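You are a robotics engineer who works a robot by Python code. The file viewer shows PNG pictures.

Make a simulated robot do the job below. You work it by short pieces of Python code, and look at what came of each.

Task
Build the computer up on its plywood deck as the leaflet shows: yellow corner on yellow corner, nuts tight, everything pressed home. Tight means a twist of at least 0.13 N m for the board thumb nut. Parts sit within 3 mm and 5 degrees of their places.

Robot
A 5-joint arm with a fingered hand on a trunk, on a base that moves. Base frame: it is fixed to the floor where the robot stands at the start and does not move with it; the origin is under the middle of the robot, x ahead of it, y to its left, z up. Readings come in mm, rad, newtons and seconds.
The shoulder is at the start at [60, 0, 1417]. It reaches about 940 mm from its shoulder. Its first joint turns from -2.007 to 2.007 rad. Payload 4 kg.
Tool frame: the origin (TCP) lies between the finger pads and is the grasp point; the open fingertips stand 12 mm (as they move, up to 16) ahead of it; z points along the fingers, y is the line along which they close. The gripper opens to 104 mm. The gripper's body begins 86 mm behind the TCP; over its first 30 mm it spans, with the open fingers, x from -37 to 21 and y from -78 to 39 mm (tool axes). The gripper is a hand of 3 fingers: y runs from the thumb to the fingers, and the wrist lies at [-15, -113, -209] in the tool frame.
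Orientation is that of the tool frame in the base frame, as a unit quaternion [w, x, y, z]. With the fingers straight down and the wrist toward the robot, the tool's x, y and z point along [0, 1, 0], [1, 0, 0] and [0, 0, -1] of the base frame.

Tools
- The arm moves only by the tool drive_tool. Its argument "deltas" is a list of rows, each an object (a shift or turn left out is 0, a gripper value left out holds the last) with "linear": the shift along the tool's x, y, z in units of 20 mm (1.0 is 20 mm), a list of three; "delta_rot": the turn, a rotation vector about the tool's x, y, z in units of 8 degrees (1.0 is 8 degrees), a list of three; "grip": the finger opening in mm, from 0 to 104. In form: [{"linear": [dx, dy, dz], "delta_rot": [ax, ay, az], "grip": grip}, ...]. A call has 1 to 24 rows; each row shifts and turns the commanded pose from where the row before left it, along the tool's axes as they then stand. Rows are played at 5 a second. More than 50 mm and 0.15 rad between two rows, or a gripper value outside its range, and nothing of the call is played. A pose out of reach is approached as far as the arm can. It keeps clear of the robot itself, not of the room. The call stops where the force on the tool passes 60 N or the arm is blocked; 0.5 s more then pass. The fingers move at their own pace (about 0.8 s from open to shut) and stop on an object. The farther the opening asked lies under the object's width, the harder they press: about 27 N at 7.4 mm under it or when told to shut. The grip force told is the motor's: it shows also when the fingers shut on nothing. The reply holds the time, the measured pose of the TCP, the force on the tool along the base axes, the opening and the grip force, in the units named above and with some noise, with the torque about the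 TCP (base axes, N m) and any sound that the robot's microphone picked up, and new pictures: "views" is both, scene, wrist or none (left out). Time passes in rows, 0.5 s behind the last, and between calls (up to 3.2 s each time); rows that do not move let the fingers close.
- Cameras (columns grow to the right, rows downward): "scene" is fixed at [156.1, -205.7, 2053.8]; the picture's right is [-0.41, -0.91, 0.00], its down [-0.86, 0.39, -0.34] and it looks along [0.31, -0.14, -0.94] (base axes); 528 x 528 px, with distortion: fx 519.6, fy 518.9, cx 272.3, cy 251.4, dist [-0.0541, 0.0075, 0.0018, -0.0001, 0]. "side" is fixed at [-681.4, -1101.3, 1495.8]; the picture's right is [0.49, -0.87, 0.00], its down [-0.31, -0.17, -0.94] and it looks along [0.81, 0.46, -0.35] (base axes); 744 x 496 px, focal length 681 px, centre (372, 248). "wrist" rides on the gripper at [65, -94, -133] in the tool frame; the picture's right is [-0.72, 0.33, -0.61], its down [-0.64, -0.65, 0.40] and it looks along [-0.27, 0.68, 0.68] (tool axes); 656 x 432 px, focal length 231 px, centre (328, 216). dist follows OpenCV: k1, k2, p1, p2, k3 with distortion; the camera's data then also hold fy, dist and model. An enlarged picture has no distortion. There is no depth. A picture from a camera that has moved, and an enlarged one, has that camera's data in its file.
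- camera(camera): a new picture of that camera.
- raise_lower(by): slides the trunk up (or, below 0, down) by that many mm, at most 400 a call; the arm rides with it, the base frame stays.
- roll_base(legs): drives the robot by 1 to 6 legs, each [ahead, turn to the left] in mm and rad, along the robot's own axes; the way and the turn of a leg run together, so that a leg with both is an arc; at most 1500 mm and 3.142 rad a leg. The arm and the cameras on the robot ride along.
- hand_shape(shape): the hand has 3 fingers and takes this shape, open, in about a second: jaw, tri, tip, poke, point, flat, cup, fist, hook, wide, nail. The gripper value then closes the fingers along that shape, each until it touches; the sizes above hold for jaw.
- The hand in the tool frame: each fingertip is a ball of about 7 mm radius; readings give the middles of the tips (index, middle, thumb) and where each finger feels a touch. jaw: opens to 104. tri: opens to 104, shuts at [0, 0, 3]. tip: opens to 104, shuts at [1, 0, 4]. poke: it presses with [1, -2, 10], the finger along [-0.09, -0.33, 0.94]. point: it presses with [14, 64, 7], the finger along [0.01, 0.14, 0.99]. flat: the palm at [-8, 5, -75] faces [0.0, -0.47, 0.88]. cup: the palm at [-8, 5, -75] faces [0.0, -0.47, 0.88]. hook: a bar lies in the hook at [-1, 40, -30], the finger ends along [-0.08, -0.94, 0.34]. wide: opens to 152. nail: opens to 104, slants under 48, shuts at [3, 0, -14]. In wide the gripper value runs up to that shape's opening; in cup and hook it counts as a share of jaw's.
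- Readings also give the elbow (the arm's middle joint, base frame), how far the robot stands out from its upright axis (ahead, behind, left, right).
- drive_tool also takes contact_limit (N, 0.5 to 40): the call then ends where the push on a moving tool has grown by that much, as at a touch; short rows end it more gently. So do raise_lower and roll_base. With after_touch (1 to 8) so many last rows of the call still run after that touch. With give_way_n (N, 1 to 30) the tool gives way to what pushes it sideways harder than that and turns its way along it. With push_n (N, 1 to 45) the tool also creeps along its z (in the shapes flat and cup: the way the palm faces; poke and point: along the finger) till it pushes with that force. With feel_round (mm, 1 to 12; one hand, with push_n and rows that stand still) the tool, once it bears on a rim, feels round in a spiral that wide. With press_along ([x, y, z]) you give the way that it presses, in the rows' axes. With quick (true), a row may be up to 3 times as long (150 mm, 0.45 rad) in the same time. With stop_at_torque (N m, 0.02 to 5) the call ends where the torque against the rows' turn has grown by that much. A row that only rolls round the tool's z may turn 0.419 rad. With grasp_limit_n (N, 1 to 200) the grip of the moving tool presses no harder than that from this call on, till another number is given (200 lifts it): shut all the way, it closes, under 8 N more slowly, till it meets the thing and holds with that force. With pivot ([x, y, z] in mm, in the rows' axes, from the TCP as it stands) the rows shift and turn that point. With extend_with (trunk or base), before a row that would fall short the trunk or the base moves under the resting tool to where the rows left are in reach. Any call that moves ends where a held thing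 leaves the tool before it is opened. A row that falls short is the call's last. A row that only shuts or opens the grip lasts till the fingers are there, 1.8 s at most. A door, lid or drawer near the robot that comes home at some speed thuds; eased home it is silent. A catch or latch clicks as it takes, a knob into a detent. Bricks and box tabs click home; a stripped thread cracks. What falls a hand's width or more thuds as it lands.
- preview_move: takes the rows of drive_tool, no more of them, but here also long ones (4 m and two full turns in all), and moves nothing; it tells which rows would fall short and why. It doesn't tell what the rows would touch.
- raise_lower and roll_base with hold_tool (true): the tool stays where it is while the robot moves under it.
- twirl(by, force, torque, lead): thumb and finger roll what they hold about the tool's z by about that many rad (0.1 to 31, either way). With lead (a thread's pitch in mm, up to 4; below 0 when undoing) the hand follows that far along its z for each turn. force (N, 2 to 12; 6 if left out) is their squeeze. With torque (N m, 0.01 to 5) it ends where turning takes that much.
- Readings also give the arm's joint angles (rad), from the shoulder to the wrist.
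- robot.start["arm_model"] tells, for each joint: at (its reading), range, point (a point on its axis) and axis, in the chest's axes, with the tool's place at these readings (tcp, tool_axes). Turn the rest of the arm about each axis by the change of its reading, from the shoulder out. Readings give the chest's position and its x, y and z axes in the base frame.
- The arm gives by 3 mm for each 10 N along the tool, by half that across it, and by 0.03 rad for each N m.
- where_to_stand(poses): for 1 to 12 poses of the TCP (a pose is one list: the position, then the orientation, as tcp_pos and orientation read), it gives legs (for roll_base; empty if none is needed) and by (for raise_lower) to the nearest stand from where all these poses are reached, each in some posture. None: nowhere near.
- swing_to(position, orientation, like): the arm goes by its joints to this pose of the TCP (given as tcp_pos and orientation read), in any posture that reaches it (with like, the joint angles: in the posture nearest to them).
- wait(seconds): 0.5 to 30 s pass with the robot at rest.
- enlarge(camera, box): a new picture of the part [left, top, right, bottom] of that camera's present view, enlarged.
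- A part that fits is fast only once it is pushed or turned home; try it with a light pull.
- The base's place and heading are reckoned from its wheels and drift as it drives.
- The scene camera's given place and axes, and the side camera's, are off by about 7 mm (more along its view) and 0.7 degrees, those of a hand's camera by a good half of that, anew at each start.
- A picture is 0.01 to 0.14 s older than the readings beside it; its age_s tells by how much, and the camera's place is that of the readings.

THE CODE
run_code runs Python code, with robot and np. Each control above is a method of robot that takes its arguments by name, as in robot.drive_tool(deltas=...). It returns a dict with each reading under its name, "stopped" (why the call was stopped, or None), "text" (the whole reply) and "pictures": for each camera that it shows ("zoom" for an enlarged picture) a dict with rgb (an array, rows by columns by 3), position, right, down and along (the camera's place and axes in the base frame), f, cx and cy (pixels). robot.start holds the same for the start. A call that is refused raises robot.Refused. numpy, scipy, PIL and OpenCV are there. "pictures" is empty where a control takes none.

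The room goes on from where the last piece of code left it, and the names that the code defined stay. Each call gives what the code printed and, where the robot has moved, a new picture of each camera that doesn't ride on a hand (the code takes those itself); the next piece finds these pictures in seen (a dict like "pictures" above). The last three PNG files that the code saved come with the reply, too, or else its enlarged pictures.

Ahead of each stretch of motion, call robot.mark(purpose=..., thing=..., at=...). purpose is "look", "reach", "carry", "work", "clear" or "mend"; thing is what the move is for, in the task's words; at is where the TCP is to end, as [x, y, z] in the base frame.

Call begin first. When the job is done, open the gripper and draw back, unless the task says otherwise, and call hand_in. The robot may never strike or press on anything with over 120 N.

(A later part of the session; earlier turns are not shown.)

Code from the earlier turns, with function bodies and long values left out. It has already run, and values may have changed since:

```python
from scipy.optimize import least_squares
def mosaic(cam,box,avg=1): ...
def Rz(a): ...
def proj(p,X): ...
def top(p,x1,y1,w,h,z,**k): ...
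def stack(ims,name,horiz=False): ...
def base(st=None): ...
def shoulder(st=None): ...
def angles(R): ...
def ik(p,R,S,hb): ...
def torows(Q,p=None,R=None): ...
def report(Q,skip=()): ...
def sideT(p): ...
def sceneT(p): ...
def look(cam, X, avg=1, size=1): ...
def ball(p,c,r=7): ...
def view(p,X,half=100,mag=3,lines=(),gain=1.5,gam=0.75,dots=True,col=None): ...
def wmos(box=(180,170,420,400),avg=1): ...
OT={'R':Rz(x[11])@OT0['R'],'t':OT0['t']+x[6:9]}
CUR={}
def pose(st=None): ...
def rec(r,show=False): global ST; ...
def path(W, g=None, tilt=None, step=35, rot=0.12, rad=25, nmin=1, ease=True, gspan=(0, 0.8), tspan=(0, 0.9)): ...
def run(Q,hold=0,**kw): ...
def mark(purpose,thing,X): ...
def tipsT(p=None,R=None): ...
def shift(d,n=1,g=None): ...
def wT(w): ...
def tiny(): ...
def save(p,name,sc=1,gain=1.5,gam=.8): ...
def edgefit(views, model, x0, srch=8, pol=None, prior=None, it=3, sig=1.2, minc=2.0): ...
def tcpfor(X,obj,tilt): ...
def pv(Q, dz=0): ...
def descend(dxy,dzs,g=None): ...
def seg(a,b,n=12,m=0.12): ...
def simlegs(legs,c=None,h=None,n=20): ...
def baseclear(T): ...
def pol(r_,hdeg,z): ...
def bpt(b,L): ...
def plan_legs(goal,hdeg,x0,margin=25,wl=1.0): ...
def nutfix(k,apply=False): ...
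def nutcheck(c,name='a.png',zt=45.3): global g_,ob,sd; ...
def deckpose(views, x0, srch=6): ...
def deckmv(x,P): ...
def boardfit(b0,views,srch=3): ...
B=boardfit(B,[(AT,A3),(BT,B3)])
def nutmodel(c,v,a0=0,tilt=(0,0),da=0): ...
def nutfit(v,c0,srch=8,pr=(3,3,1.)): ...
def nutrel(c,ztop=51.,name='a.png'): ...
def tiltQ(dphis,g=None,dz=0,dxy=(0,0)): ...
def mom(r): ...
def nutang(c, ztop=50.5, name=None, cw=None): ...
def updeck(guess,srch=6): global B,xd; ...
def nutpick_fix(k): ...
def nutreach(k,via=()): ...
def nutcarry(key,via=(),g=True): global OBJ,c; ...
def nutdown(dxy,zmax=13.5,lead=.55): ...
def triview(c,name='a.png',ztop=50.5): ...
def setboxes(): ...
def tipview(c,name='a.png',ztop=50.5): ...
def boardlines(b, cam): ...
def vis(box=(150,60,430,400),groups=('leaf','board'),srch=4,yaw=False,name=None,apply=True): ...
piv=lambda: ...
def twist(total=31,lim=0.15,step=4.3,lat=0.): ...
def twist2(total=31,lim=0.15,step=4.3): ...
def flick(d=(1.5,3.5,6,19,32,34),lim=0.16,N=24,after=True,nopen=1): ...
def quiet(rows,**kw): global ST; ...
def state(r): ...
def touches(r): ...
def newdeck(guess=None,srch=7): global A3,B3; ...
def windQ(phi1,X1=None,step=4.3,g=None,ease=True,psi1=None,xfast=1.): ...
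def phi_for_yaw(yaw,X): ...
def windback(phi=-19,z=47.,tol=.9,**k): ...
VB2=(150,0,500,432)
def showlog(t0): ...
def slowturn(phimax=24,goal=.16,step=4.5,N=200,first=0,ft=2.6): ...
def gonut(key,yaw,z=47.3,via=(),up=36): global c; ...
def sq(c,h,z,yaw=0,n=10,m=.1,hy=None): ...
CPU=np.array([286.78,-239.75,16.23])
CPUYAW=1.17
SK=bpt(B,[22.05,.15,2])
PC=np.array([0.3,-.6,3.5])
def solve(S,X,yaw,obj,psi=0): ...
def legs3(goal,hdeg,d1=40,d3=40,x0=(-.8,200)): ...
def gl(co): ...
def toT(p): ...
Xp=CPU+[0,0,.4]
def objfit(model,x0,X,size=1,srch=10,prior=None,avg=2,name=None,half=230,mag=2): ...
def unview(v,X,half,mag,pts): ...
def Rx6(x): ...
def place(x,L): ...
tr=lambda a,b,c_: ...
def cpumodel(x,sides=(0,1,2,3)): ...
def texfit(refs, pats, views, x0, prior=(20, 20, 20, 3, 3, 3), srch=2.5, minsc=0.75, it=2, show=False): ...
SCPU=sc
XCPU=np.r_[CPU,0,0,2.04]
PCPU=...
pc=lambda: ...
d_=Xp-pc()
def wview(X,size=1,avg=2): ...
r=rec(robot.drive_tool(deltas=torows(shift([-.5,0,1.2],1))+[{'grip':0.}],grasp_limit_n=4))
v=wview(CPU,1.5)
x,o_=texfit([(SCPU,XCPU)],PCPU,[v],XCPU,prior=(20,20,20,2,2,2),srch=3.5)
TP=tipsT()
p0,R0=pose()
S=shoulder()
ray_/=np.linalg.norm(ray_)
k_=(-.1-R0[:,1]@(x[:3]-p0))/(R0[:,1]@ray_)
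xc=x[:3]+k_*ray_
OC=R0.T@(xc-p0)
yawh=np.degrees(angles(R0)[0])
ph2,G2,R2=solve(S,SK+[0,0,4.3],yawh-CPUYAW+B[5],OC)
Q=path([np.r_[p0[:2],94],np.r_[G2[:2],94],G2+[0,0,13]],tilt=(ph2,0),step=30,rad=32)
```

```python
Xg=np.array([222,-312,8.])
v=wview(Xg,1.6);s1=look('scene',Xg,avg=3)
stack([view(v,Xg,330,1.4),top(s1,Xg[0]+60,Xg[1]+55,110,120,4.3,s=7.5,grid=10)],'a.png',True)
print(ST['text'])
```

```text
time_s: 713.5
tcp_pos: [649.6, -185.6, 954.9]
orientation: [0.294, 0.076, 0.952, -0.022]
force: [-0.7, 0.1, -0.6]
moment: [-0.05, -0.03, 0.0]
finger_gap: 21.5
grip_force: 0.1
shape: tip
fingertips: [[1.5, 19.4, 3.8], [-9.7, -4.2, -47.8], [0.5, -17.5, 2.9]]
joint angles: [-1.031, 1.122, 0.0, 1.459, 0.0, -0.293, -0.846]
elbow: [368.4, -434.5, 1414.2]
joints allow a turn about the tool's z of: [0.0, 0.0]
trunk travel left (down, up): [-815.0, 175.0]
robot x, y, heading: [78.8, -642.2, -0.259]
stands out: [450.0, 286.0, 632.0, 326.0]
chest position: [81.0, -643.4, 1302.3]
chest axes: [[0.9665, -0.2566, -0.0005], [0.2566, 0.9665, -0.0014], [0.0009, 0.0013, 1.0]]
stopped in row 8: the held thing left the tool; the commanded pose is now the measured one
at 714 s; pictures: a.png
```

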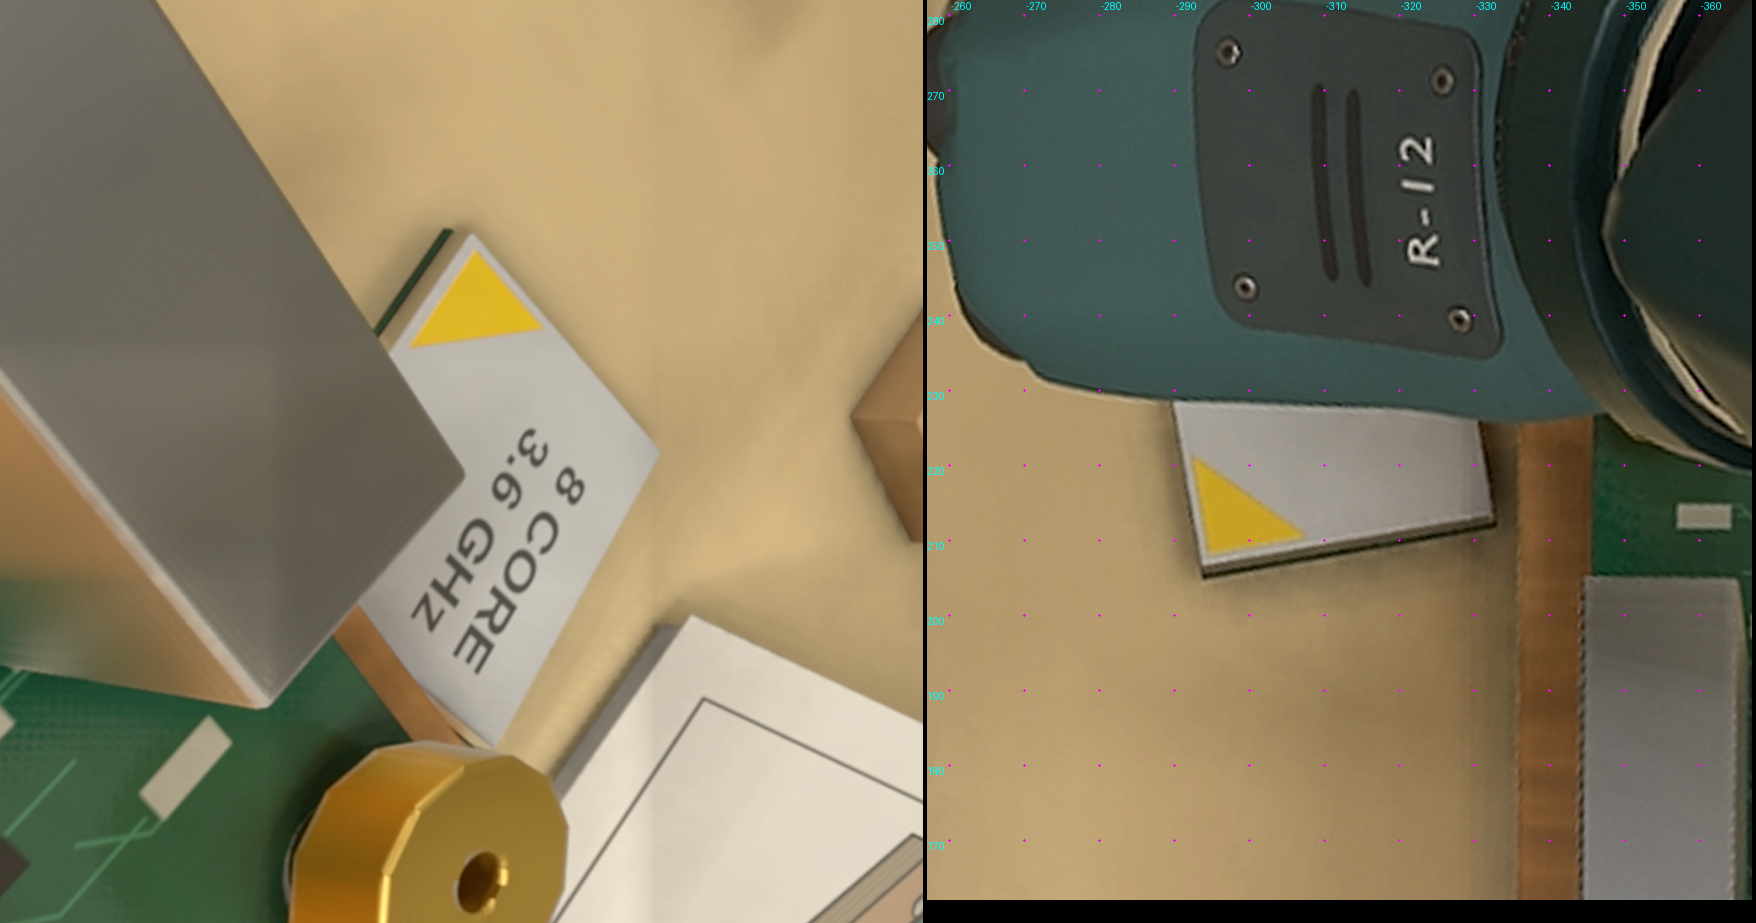

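```python
x,o_=texfit([(SCPU,XCPU)],PCPU,[v,s1],np.r_[229.5,-310,4.3,0,0,16.5],prior=(20,20,.3,1,1,9),srch=4)
XC1=x.copy()
legs=plan_legs(np.array([112,292.]),-152,[[-40,-1.4],[-700,0],[-750,-1.1]],margin=32)
T_=simlegs(legs);cb,hb=base();Ph=pol(420,54,135);rel=Rz(-hb)[:2,:2]@(Ph[:2]-cb[:2]);print(Ph)
print(np.c_[T_[::4,:2],np.degrees(T_[::4,2]),np.array([t[:2]+Rz(t[2])[:2,:2]@rel for t in T_[::4]])].round());tiny()
```

```text
tex [ 229.4  -309.55    4.35   -0.07   -0.01   17.65] n 10 px 0.21 sd [0.23 0.18 0.28 0.56 0.6  0.51]
[[-1720.0, -2.296], [-169.8, -1.5994], [-716.6, 1.3149]] end [111.07 294.92] -152.6547220125873 {'legL': -2, 'legR': 111, 'bin': 31, 'wall': 49} xmin -928.7424234030439
[  63.66 -533.7   135.  ]
[[-327. -857.  -11.   15. -559.]
 [-637. -715.  -38. -199. -600.]
 [-853. -451.  -64. -408. -542.]
 [-929. -118.  -90. -570. -397.]
 [-849.  214. -117. -651. -195.]
 [-690.  426. -141. -678.  -28.]
 [-661.  443. -159. -792.    8.]
 [-628.  449. -178. -889.   78.]
 [-594.  445. -196. -959.  175.]
 [-563.  431. -214. -995.  289.]
 [-520.  388. -224. -969.  323.]
 [-405.  303. -209. -822.  123.]
 [-272.  250. -194. -628.  -31.]
 [-130.  234. -179. -400. -130.]
 [  11.  255. -164. -155. -167.]]
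at 714 s; pictures: t.png
```

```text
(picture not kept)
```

```python
h0=base()[1]
def mk(x): return [[-45,np.radians(-90)-h0],[x[0],0],[-440,np.radians(-72)],[x[1],np.radians(28)]]
s_=least_squares(lambda x:simlegs(mk(x))[-1,:2]-[106,293],[-790,-110]);legs=[[round(float(a_),1),round(float(b_),4)] for a_,b_ in mk(s_.x)]
T_=simlegs(legs);print(legs,T_[-1,:2],np.degrees(T_[-1,2]),baseclear(T_))
Ph=pol(430,52,140);rel=Rz(-hb)[:2,:2]@(Ph[:2]-cb[:2]);print(Ph)
print(np.c_[T_[::6,:2],np.degrees(T_[::6,2]),np.array([t[:2]+Rz(t[2])[:2,:2]@rel for t in T_[::6]])].round())
Q=path([pose()[0]+[-12,-14,25],Ph],tilt=(0,0),step=38,rot=.13);report(Q);print(pv(Q))
```

```text
[[-45.0, -1.487], [-715.4, 0.0], [-440.0, -1.2566], [-159.3, 0.4887]] [106.06 293.  ] -133.99921620312654 {'legL': -36, 'legR': 28, 'bin': 242, 'wall': 54}
[  81.53 -534.64  140.  ]
[[ -244.  -869.    -9.   103.  -559.]
 [ -257.  -864.   -35.   190.  -735.]
 [ -266.  -854.   -60.   193.  -930.]
 [ -270.  -841.   -86.   112. -1108.]
 [ -270.  -660.   -90.    91.  -955.]
 [ -270.  -446.   -90.    91.  -740.]
 [ -270.  -231.   -90.    91.  -525.]
 [ -263.   -58.  -101.    35.  -415.]
 [ -215.    64.  -122.   -69.  -378.]
 [ -125.   160.  -144.  -152.  -305.]
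 [  -20.   212.  -161.  -178.  -226.]
 [   24.   231.  -152.   -69.  -225.]
 [   64.   256.  -144.    39.  -208.]
 [  100.   287.  -135.   144.  -176.]]
rows 11 clear (48.4, 'io', 0, 2) | q (array([-1.03,  0.63,  1.53, -0.5 , -0.83]), array([-0.96,  1.06,  2.37, -0.28,  0.  ]), 551)
every row is in reach
at 714 s; pictures: scene, side
```

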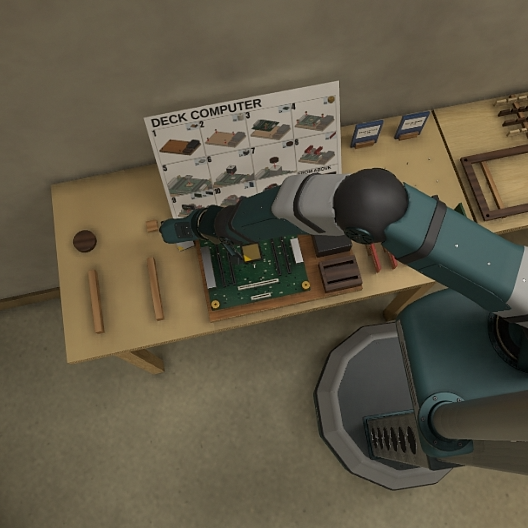

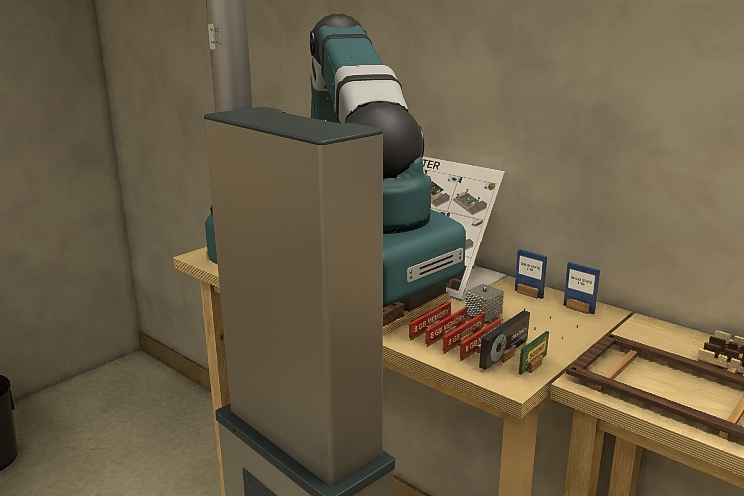

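```python
def mk(x): return [[-45,np.radians(-87.5)-h0],[x[0],0],[x[1],np.radians(-104)],[0,np.radians(58)]]
s_=least_squares(lambda x:simlegs(mk(x))[-1,:2]-[112,300],[-790,-560]);legs=[[round(float(a_),1),round(float(b_),4)] for a_,b_ in mk(s_.x)]
T_=simlegs(legs);bc=baseclear(T_);print(legs,T_[-1,:2],np.degrees(T_[-1,2]),bc)
print(np.c_[T_[::5,:2],np.degrees(T_[::5,2]),np.array([t[:2]+Rz(t[2])[:2,:2]@rel for t in T_[::5]]),[baseclear(t[None])['legL'] for t in T_[::5]]].round())
if bc['legL']>=36:
    mark('mend','processor',[229,-305,20])
    run(Q)
    r=rec(robot.roll_base(legs=legs));print(base(),shoulder())
    q=vis((100,0,560,432),srch=18,yaw=True,name='w.png');print(base(),shoulder())
```

```text
[[-45.0, -1.4433], [-784.3, 0.0], [-631.0, -1.8151], [0.0, 1.0123]] [111.98 300.03] -133.49501334341227 {'legL': 40, 'legR': 28, 'bin': 154, 'wall': 48}
[[ -244.  -869.    -9.   103.  -559.   570.]
 [ -255.  -865.   -30.   179.  -697.   570.]
 [ -263.  -858.   -50.   202.  -854.   567.]
 [ -269.  -848.   -71.   168. -1009.   560.]
 [ -272.  -800.   -87.   101. -1079.   517.]
 [ -281.  -604.   -87.    92.  -883.   348.]
 [ -289.  -409.   -87.    84.  -687.   200.]
 [ -298.  -213.   -87.    75.  -491.    98.]
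 [ -305.   -24.   -93.    42.  -335.    77.]
 [ -262.   126.  -119.   -88.  -305.    69.]
 [ -158.   243.  -145.  -190.  -221.    59.]
 [  -14.   302.  -171.  -246.  -101.    50.]
 [  112.   300.  -189.  -233.   -12.    40.]
 [  112.   300.  -174.  -144.   -89.    40.]
 [  112.   300.  -160.   -38.  -140.    40.]
 [  112.   300.  -145.    77.  -164.    40.]]
T [  81.5  -533.55  141.21] ypp [49.82  0.07 -0.11] F [-0.89  0.45 -0.2 ] gap 0.0 gf 4.3
T [ 169.46 -140.22  140.1 ] ypp [-76.8    0.07   0.01] F [ 0.07  0.72 -0.6 ] gap 0.0 gf 4.3 cut short: leg 3
(array([ 95.78, 316.58, 441.81]), np.float64(-2.2937487132958)) [ 56.31 271.65 441.81]
n 169 inl 167 med px 0.58 sd [0.19 0.15 0.2 ] [0.02 0.03 0.02]
moved [-7.53 -3.34  1.16] [ 0.02  0.04 -0.48] S [ 52.22 269.24 442.97]
(array([ 92.06, 313.85, 442.97]), np.float64(-2.3020898340291045)) [ 52.22 269.24 442.97]
at 735 s; pictures: scene, side, w.png
```

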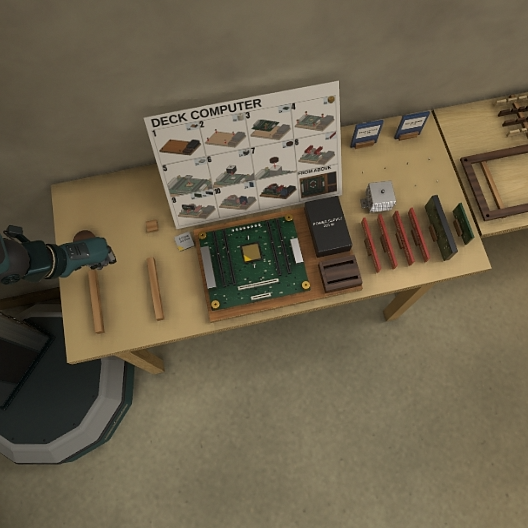

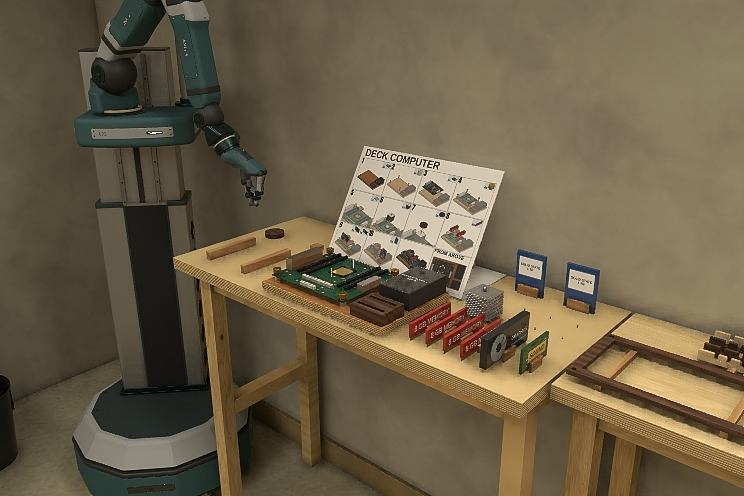

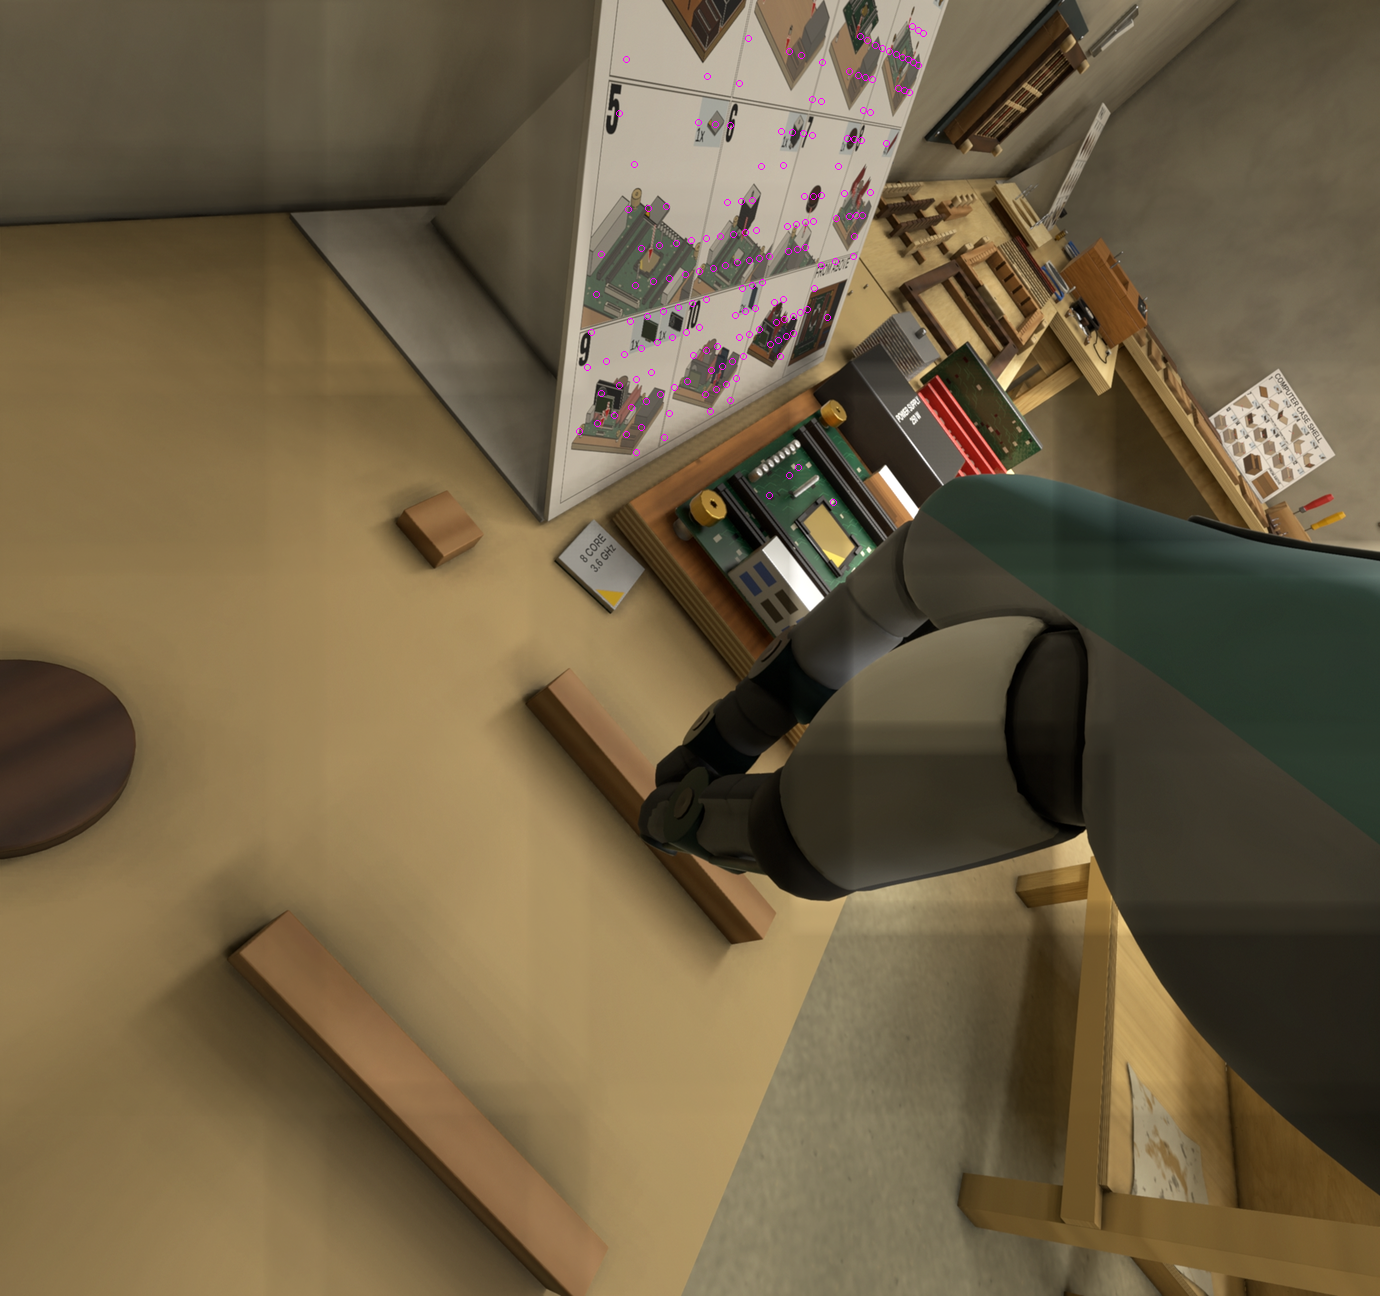

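```python
print(ST['text'][-200:])
A5=sceneT(mosaic('scene',[150,100,490,335],2));B5=sideT(mosaic('side',[240,235,620,385],2));newdeck()
x,o_=texfit([(SCPU,XCPU)],PCPU,[A5],XC1,prior=(20,20,.01,.01,.01,9),srch=2);XC1=x.copy()
mark('mend','processor',[229,-305,15])
r=rec(robot.hand_shape(shape='poke'));print(r['fingertips'])
p0,R0=pose();TP=tipsT();s1=look('side',p0+[0,20,30],avg=2,size=1.3)
stack([view(s1,p0+[0,10,30],230,2,[ball(s1,TP[i],7) for i in range(3)]),save(CUR['w'],None,1.6)],'a.png',True)
```

```text
3, -2.469]
stands out: [339.0, 286.0, 404.0, 326.0]
chest position: [620.8, 465.1, 1301.6]
chest axes: [[-0.7825, -0.6227, 0.0001], [0.6227, -0.7825, -0.0002], [0.0002, -0.0001, 1.0]]
cut short: leg 3
deck [-3.61 -6.86 -0.39] -0.223317942900372 ['psu', 'psu', 'bay', 'bay', 'bay2', 'bay2', 'bay3', 'bay3', 'bay4', 'bay4', 'deckFL', 'deckFL', 'deckFR', 'psuFL'] 0.2
board [ 131.8  -461.64   35.6     0.      0.     -0.52] 41 0.14
board off studs [0.09 0.02] -0.29236060840183786 {'FL': array([  47.11, -357.33]), 'BL': array([ 217.11, -357.99]), 'FR': array([  46.3 , -565.33]), 'BR': array([ 216.3 , -565.99])}
tex [ 229.36 -309.69    4.35   -0.07   -0.01   17.94] n 9 px 0.06 sd [0.08 0.08 0.01 0.01 0.01 0.64]
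T [ 162.39 -143.33  141.26] ypp [-77.22   0.07   0.01] F [ 0.13 -0.18  0.5 ] gap 0.0 gf 0.2
[[2.4, 7.3, 5.1], [-9.3, -3.5, -44.1], [10.9, 2.3, -38.4]]
at 749 s; pictures: scene, side, a.png
```

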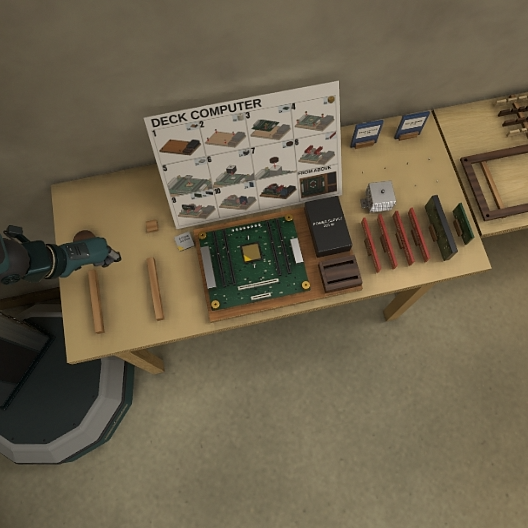

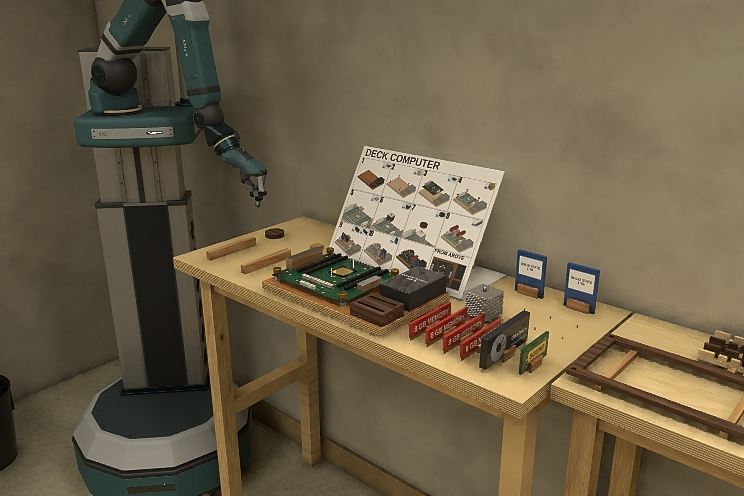

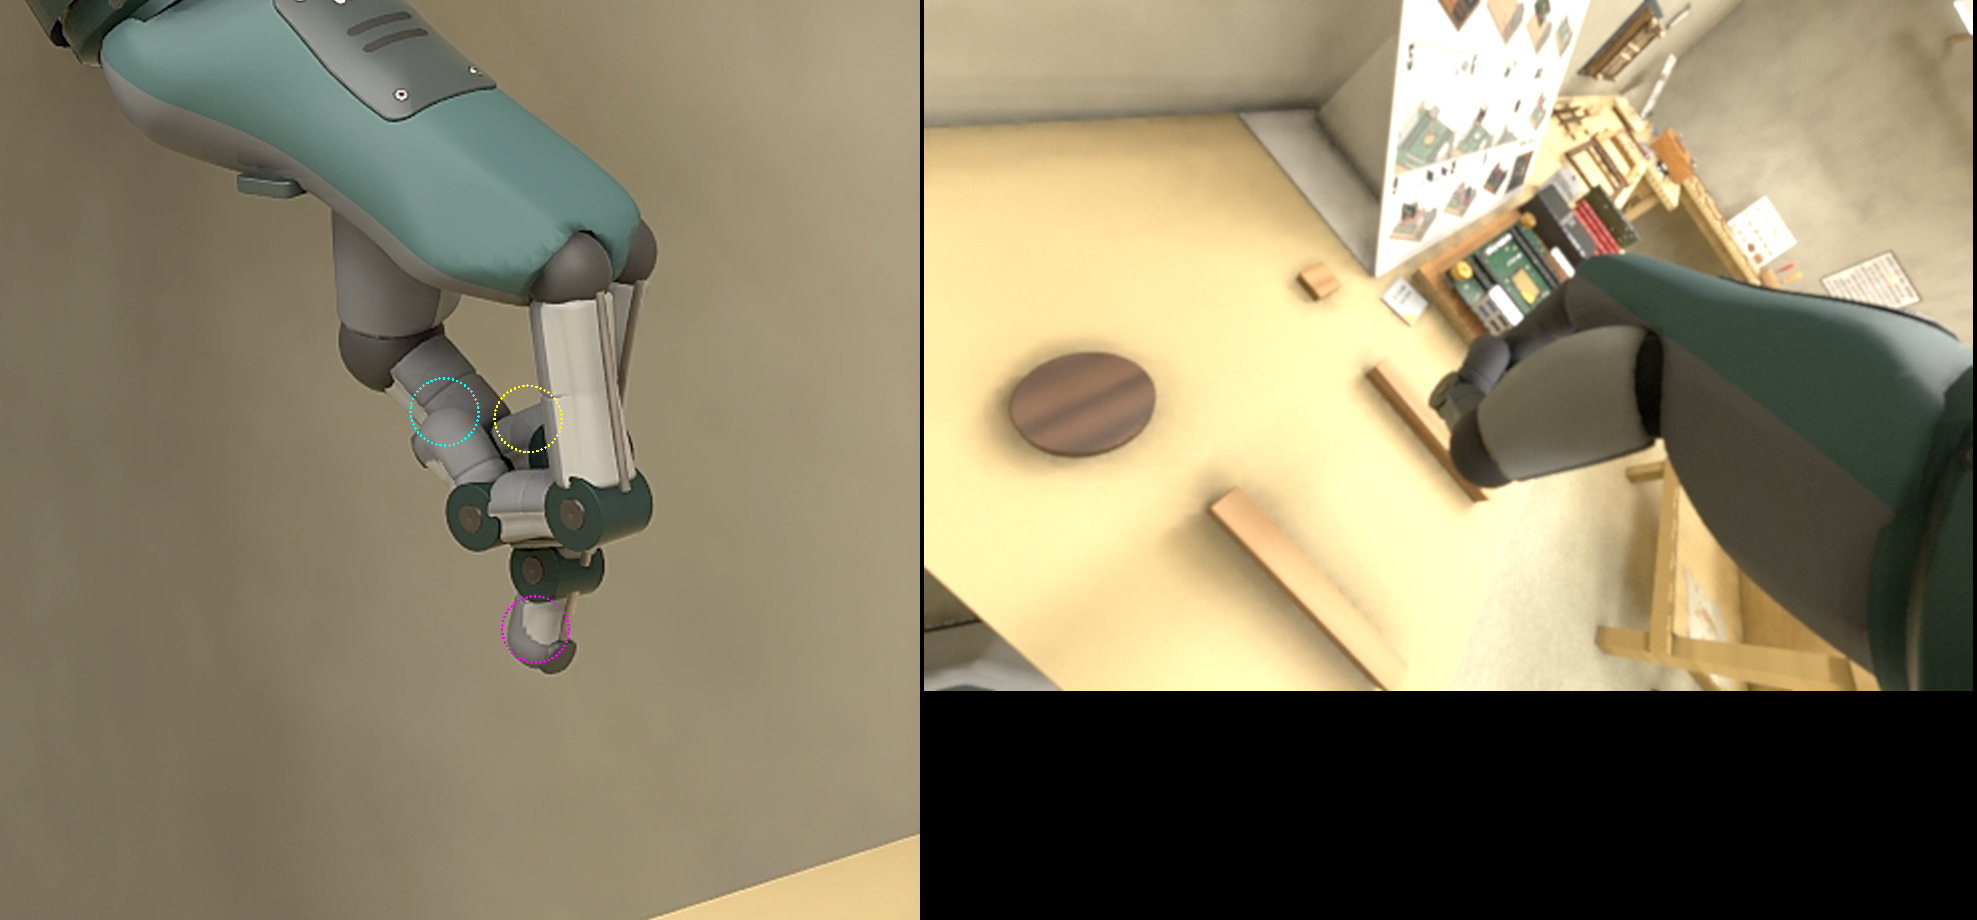

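```python
q=vis((100,0,560,432),srch=5,yaw=True)
S=shoulder();SK=bpt(B,[22.05,.15,2]);PN=np.array([3,0,-10.])
php,Gq,Rq=solve(S,SK+[0,0,4],-90+B[5],PN);print('place phi',np.degrees(php),ik(Gq,Rq,S,base()[1]))
for y_ in (-275,-268):
  for x_ in (215,222,229,236): print(x_,y_,np.degrees(solve(S,[x_,y_,4],-90+np.degrees(XC1[5]/100),PN)[0]).round(2))
FT=np.array([2.4,7.3,5.1]);t_=(0,np.radians(-30))
Xf=np.r_[XC1[:2]+[0,3],4.3+6.8+7];G=tcpfor(Xf,FT,t_)
Q=path([G+[0,6,45],G],tilt=t_,step=36,rot=.13,tspan=(0,.8));print(G,pv(Q));report(Q[:-2])
```

```text
n 177 inl 175 med px 0.46 sd [0.18 0.14 0.18] [0.02 0.03 0.02]
moved [-0.34 -0.4  -0.56] [ 0.   -0.08 -0.11] S [ 52.69 269.07 442.41]
place phi 5.05503513748996 (array([-0.84,  1.41,  0.93,  0.15,  0.15]), array([ 89.27, -69.86, 459.62]), np.float64(653.2263657585643))
215 -275 3.2
222 -275 3.69
229 -275 4.18
236 -275 4.66
215 -268 3.33
222 -268 3.82
229 -268 4.31
236 -268 4.81
[ 224.69 -298.77   18.87] every row is in reach
rows 6 clear (40.0, 'board', 1, 5) | q (array([-1.  ,  0.67,  1.91, -1.12,  0.  ]), array([-0.96,  1.19,  2.33, -0.52,  0.  ]), 463)
at 749 s; pictures: scene, side, 4047_zoom.png, 4048_zoom.png, 4049_zoom.png
```

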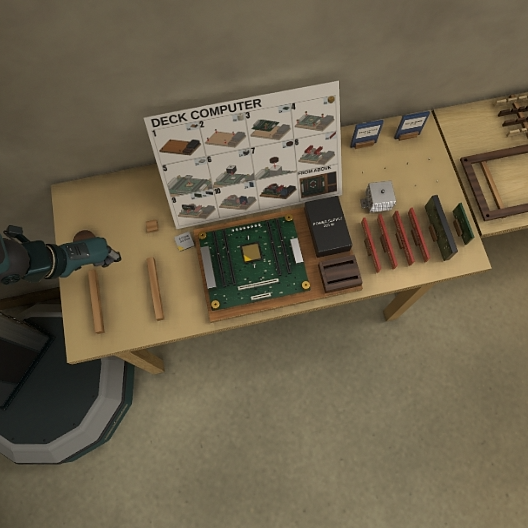

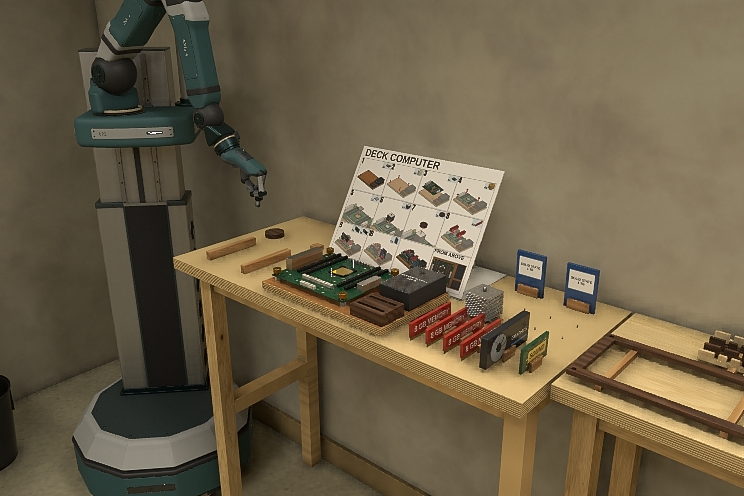

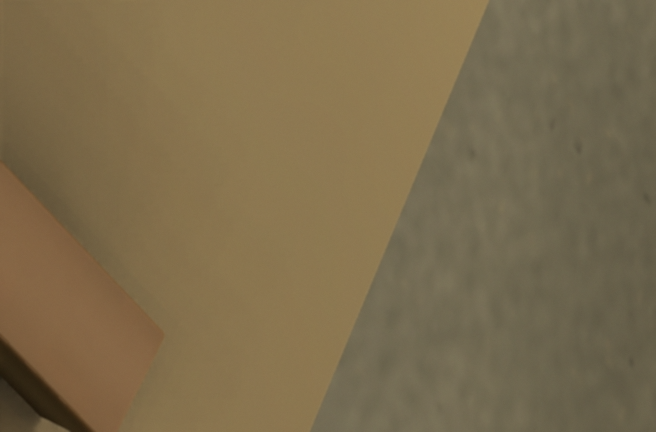

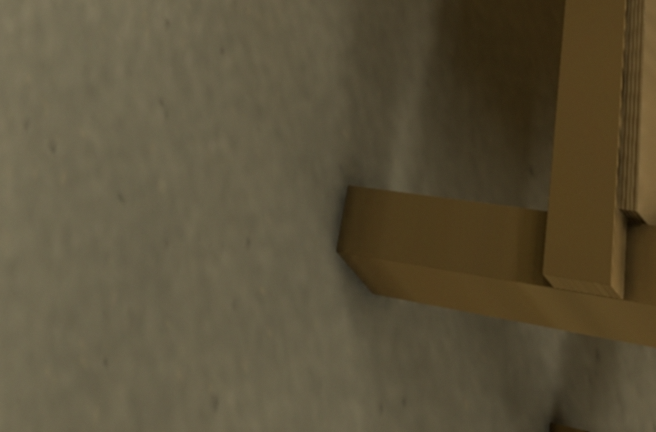

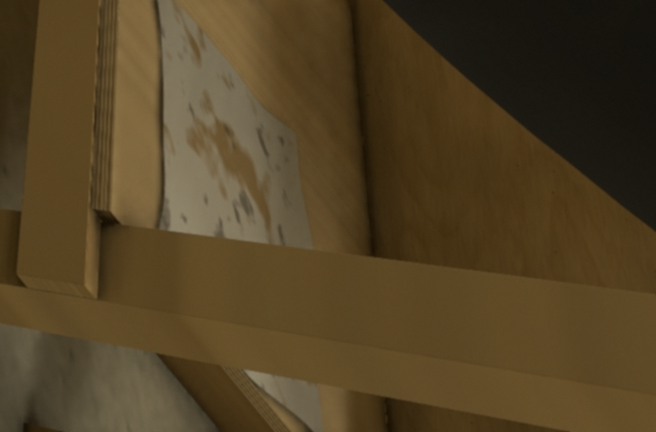

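```python
mark('mend','processor',G+[0,42,-7])
run(Q,hold=1)
r=run(descend([0,0],[3,6,8,10]),contact_limit=2.0)
print(tipsT()[0],r['fingertips'])
if r['stopped']:
    Q=[shift([-1*k/42,k,0],1)[0] for k in (1.5,6,13,21,29,36,40.5,42)]
    r=run(Q,hold=1,push_n=3)
    print(tipsT()[0])
Xg=np.r_[tipsT()[0][:2],4.3];s1=look('scene',Xg,avg=2);s2=look('side',Xg,avg=2)
stack([top(s1,Xg[0]+55,Xg[1]+55,130,110,4.3,s=7,grid=10),view(s2,Xg+[0,0,10],190,2)],'a.png',True)
```

```text
T [ 223.69 -298.06   18.32] ypp [-74.56  -0.19 -29.9 ] F [-0.08 -0.12 -0.6 ] gap 0.0 gf 0.1
T [ 223.95 -298.87   12.6 ] ypp [-74.62  -0.13 -29.9 ] F [-0.62 -0.51  1.5 ] gap 0.0 gf 0.0 touch: [[2.4, -2.7, 8.1], -, -] stopped in row 4: the force on the tool changed by as much as was asked; the commanded pose now lies on the row's line, as far along as the tool got
[ 226.1  -300.67   10.8 ] [[1.6, 1.1, 2.7], [-9.0, -4.2, -47.3], [6.6, -2.6, -41.2]]
T [ 223.81 -257.5     7.58] ypp [-73.79   0.18 -30.3 ] F [ 0.1  -0.59  3.5 ] gap 0.0 gf 0.0 touch: [[2.1, -2.1, 6.6], -, -]
[ 226.01 -258.22    4.75]
at 754 s; pictures: scene, side, a.png
```

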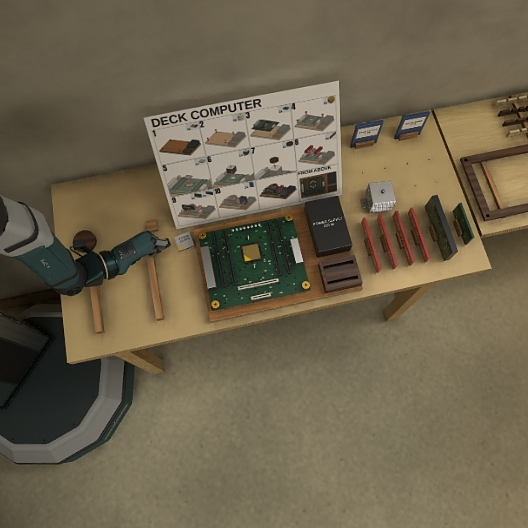

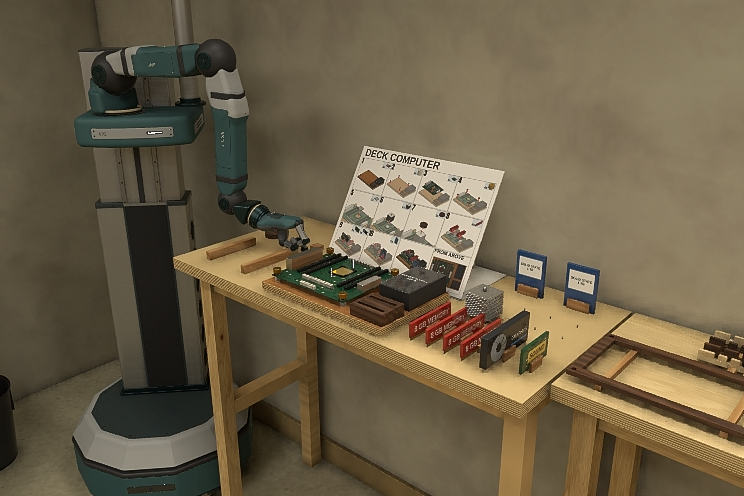

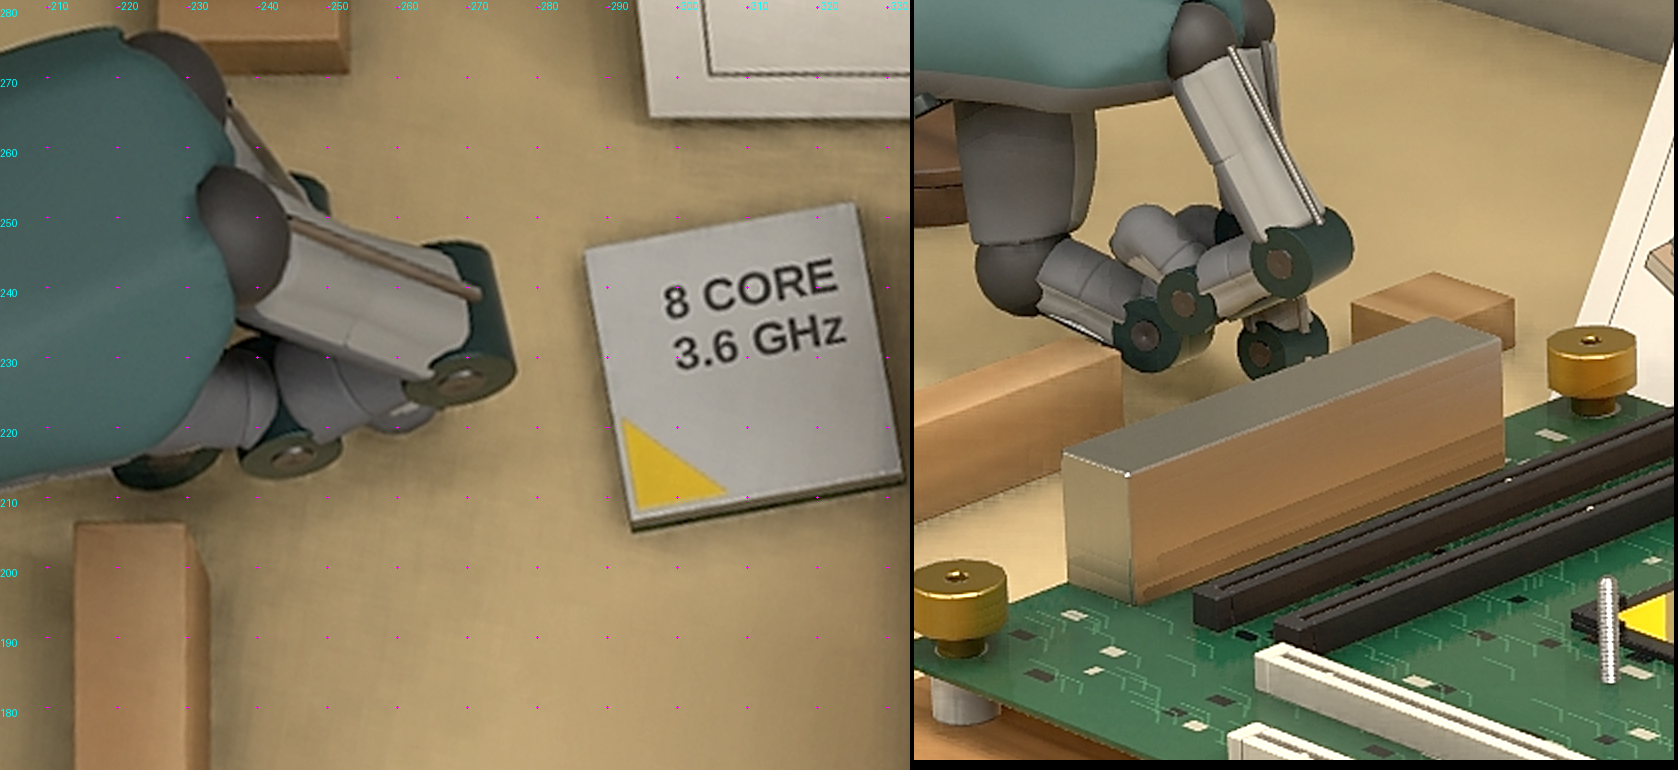

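```python
xe,inf=edgefit([A5],lambda x,vi:[seg([190,x[0]+.15,21.4],[243,x[0],21.4],20,0),seg([x[1],-342,21.4],[x[1],-400,21.4],20,0)],[-336.8,246],srch=4);print(xe,inf)
q=vis((100,0,560,432),srch=5,name='w.png')
FT=np.array([1.6,1.1,2.7]);print('ball',pose()[0]+pose()[1]@FT)
t_=(np.radians(-8),np.radians(-36));Xf=np.array([242.5,-329.2,17]);G=tcpfor(Xf,FT,t_);p0=pose()[0]
Q=path([p0+[1,-2,16],G+[0,8,4],G],tilt=t_,step=24,rad=10);print(G,pv(Q))
mark('mend','processor',G+[0,42,-7])
run(Q,hold=1);q=vis((100,0,560,432),srch=4);Bc=pose()[0]+pose()[1]@FT;print('ball',Bc,tipsT()[0])
s1=look('scene',Bc,avg=2);s2=look('side',Bc,avg=2);v=wview(Bc,1.3)
stack([view(s1,Bc,130,2.4,[ball(s1,Bc,6.8)]),view(s2,Bc+[0,0,10],130,2.4,[ball(s2,Bc,6.8)]),view(v,Bc,260,1.2,[ball(v,Bc,6.8)])],'a.png',True)
```

```text
[-337.34  246.76] (40, 39, 0.25)
n 89 inl 84 med px 0.73 sd [0.15 0.22 0.13] [0.03 0.03 0.03]
moved [-0.28 -0.66  0.27] [-0.01 -0.01  0.02] S [ 52.46 268.76 442.68]
ball [ 225.72 -259.93    6.08]
[ 240.37 -327.29   18.7 ] every row is in reach
T [ 240.27 -326.44   15.84] ypp [-66.75  -8.12 -35.76] F [-0.03 -1.02 -0.5 ] gap 0.0 gf 0.1
n 53 inl 49 med px 0.87 sd [0.14 0.18 0.13] [0.03 0.04 0.04]
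moved [ 0.18 -0.31  1.03] [-0.06  0.03  0.04] S [ 52.79 268.06 443.7 ]
ball [ 242.57 -328.66   15.16] [ 243.09 -328.95   15.18]
at 756 s; pictures: scene, side, w.png, a.png
```

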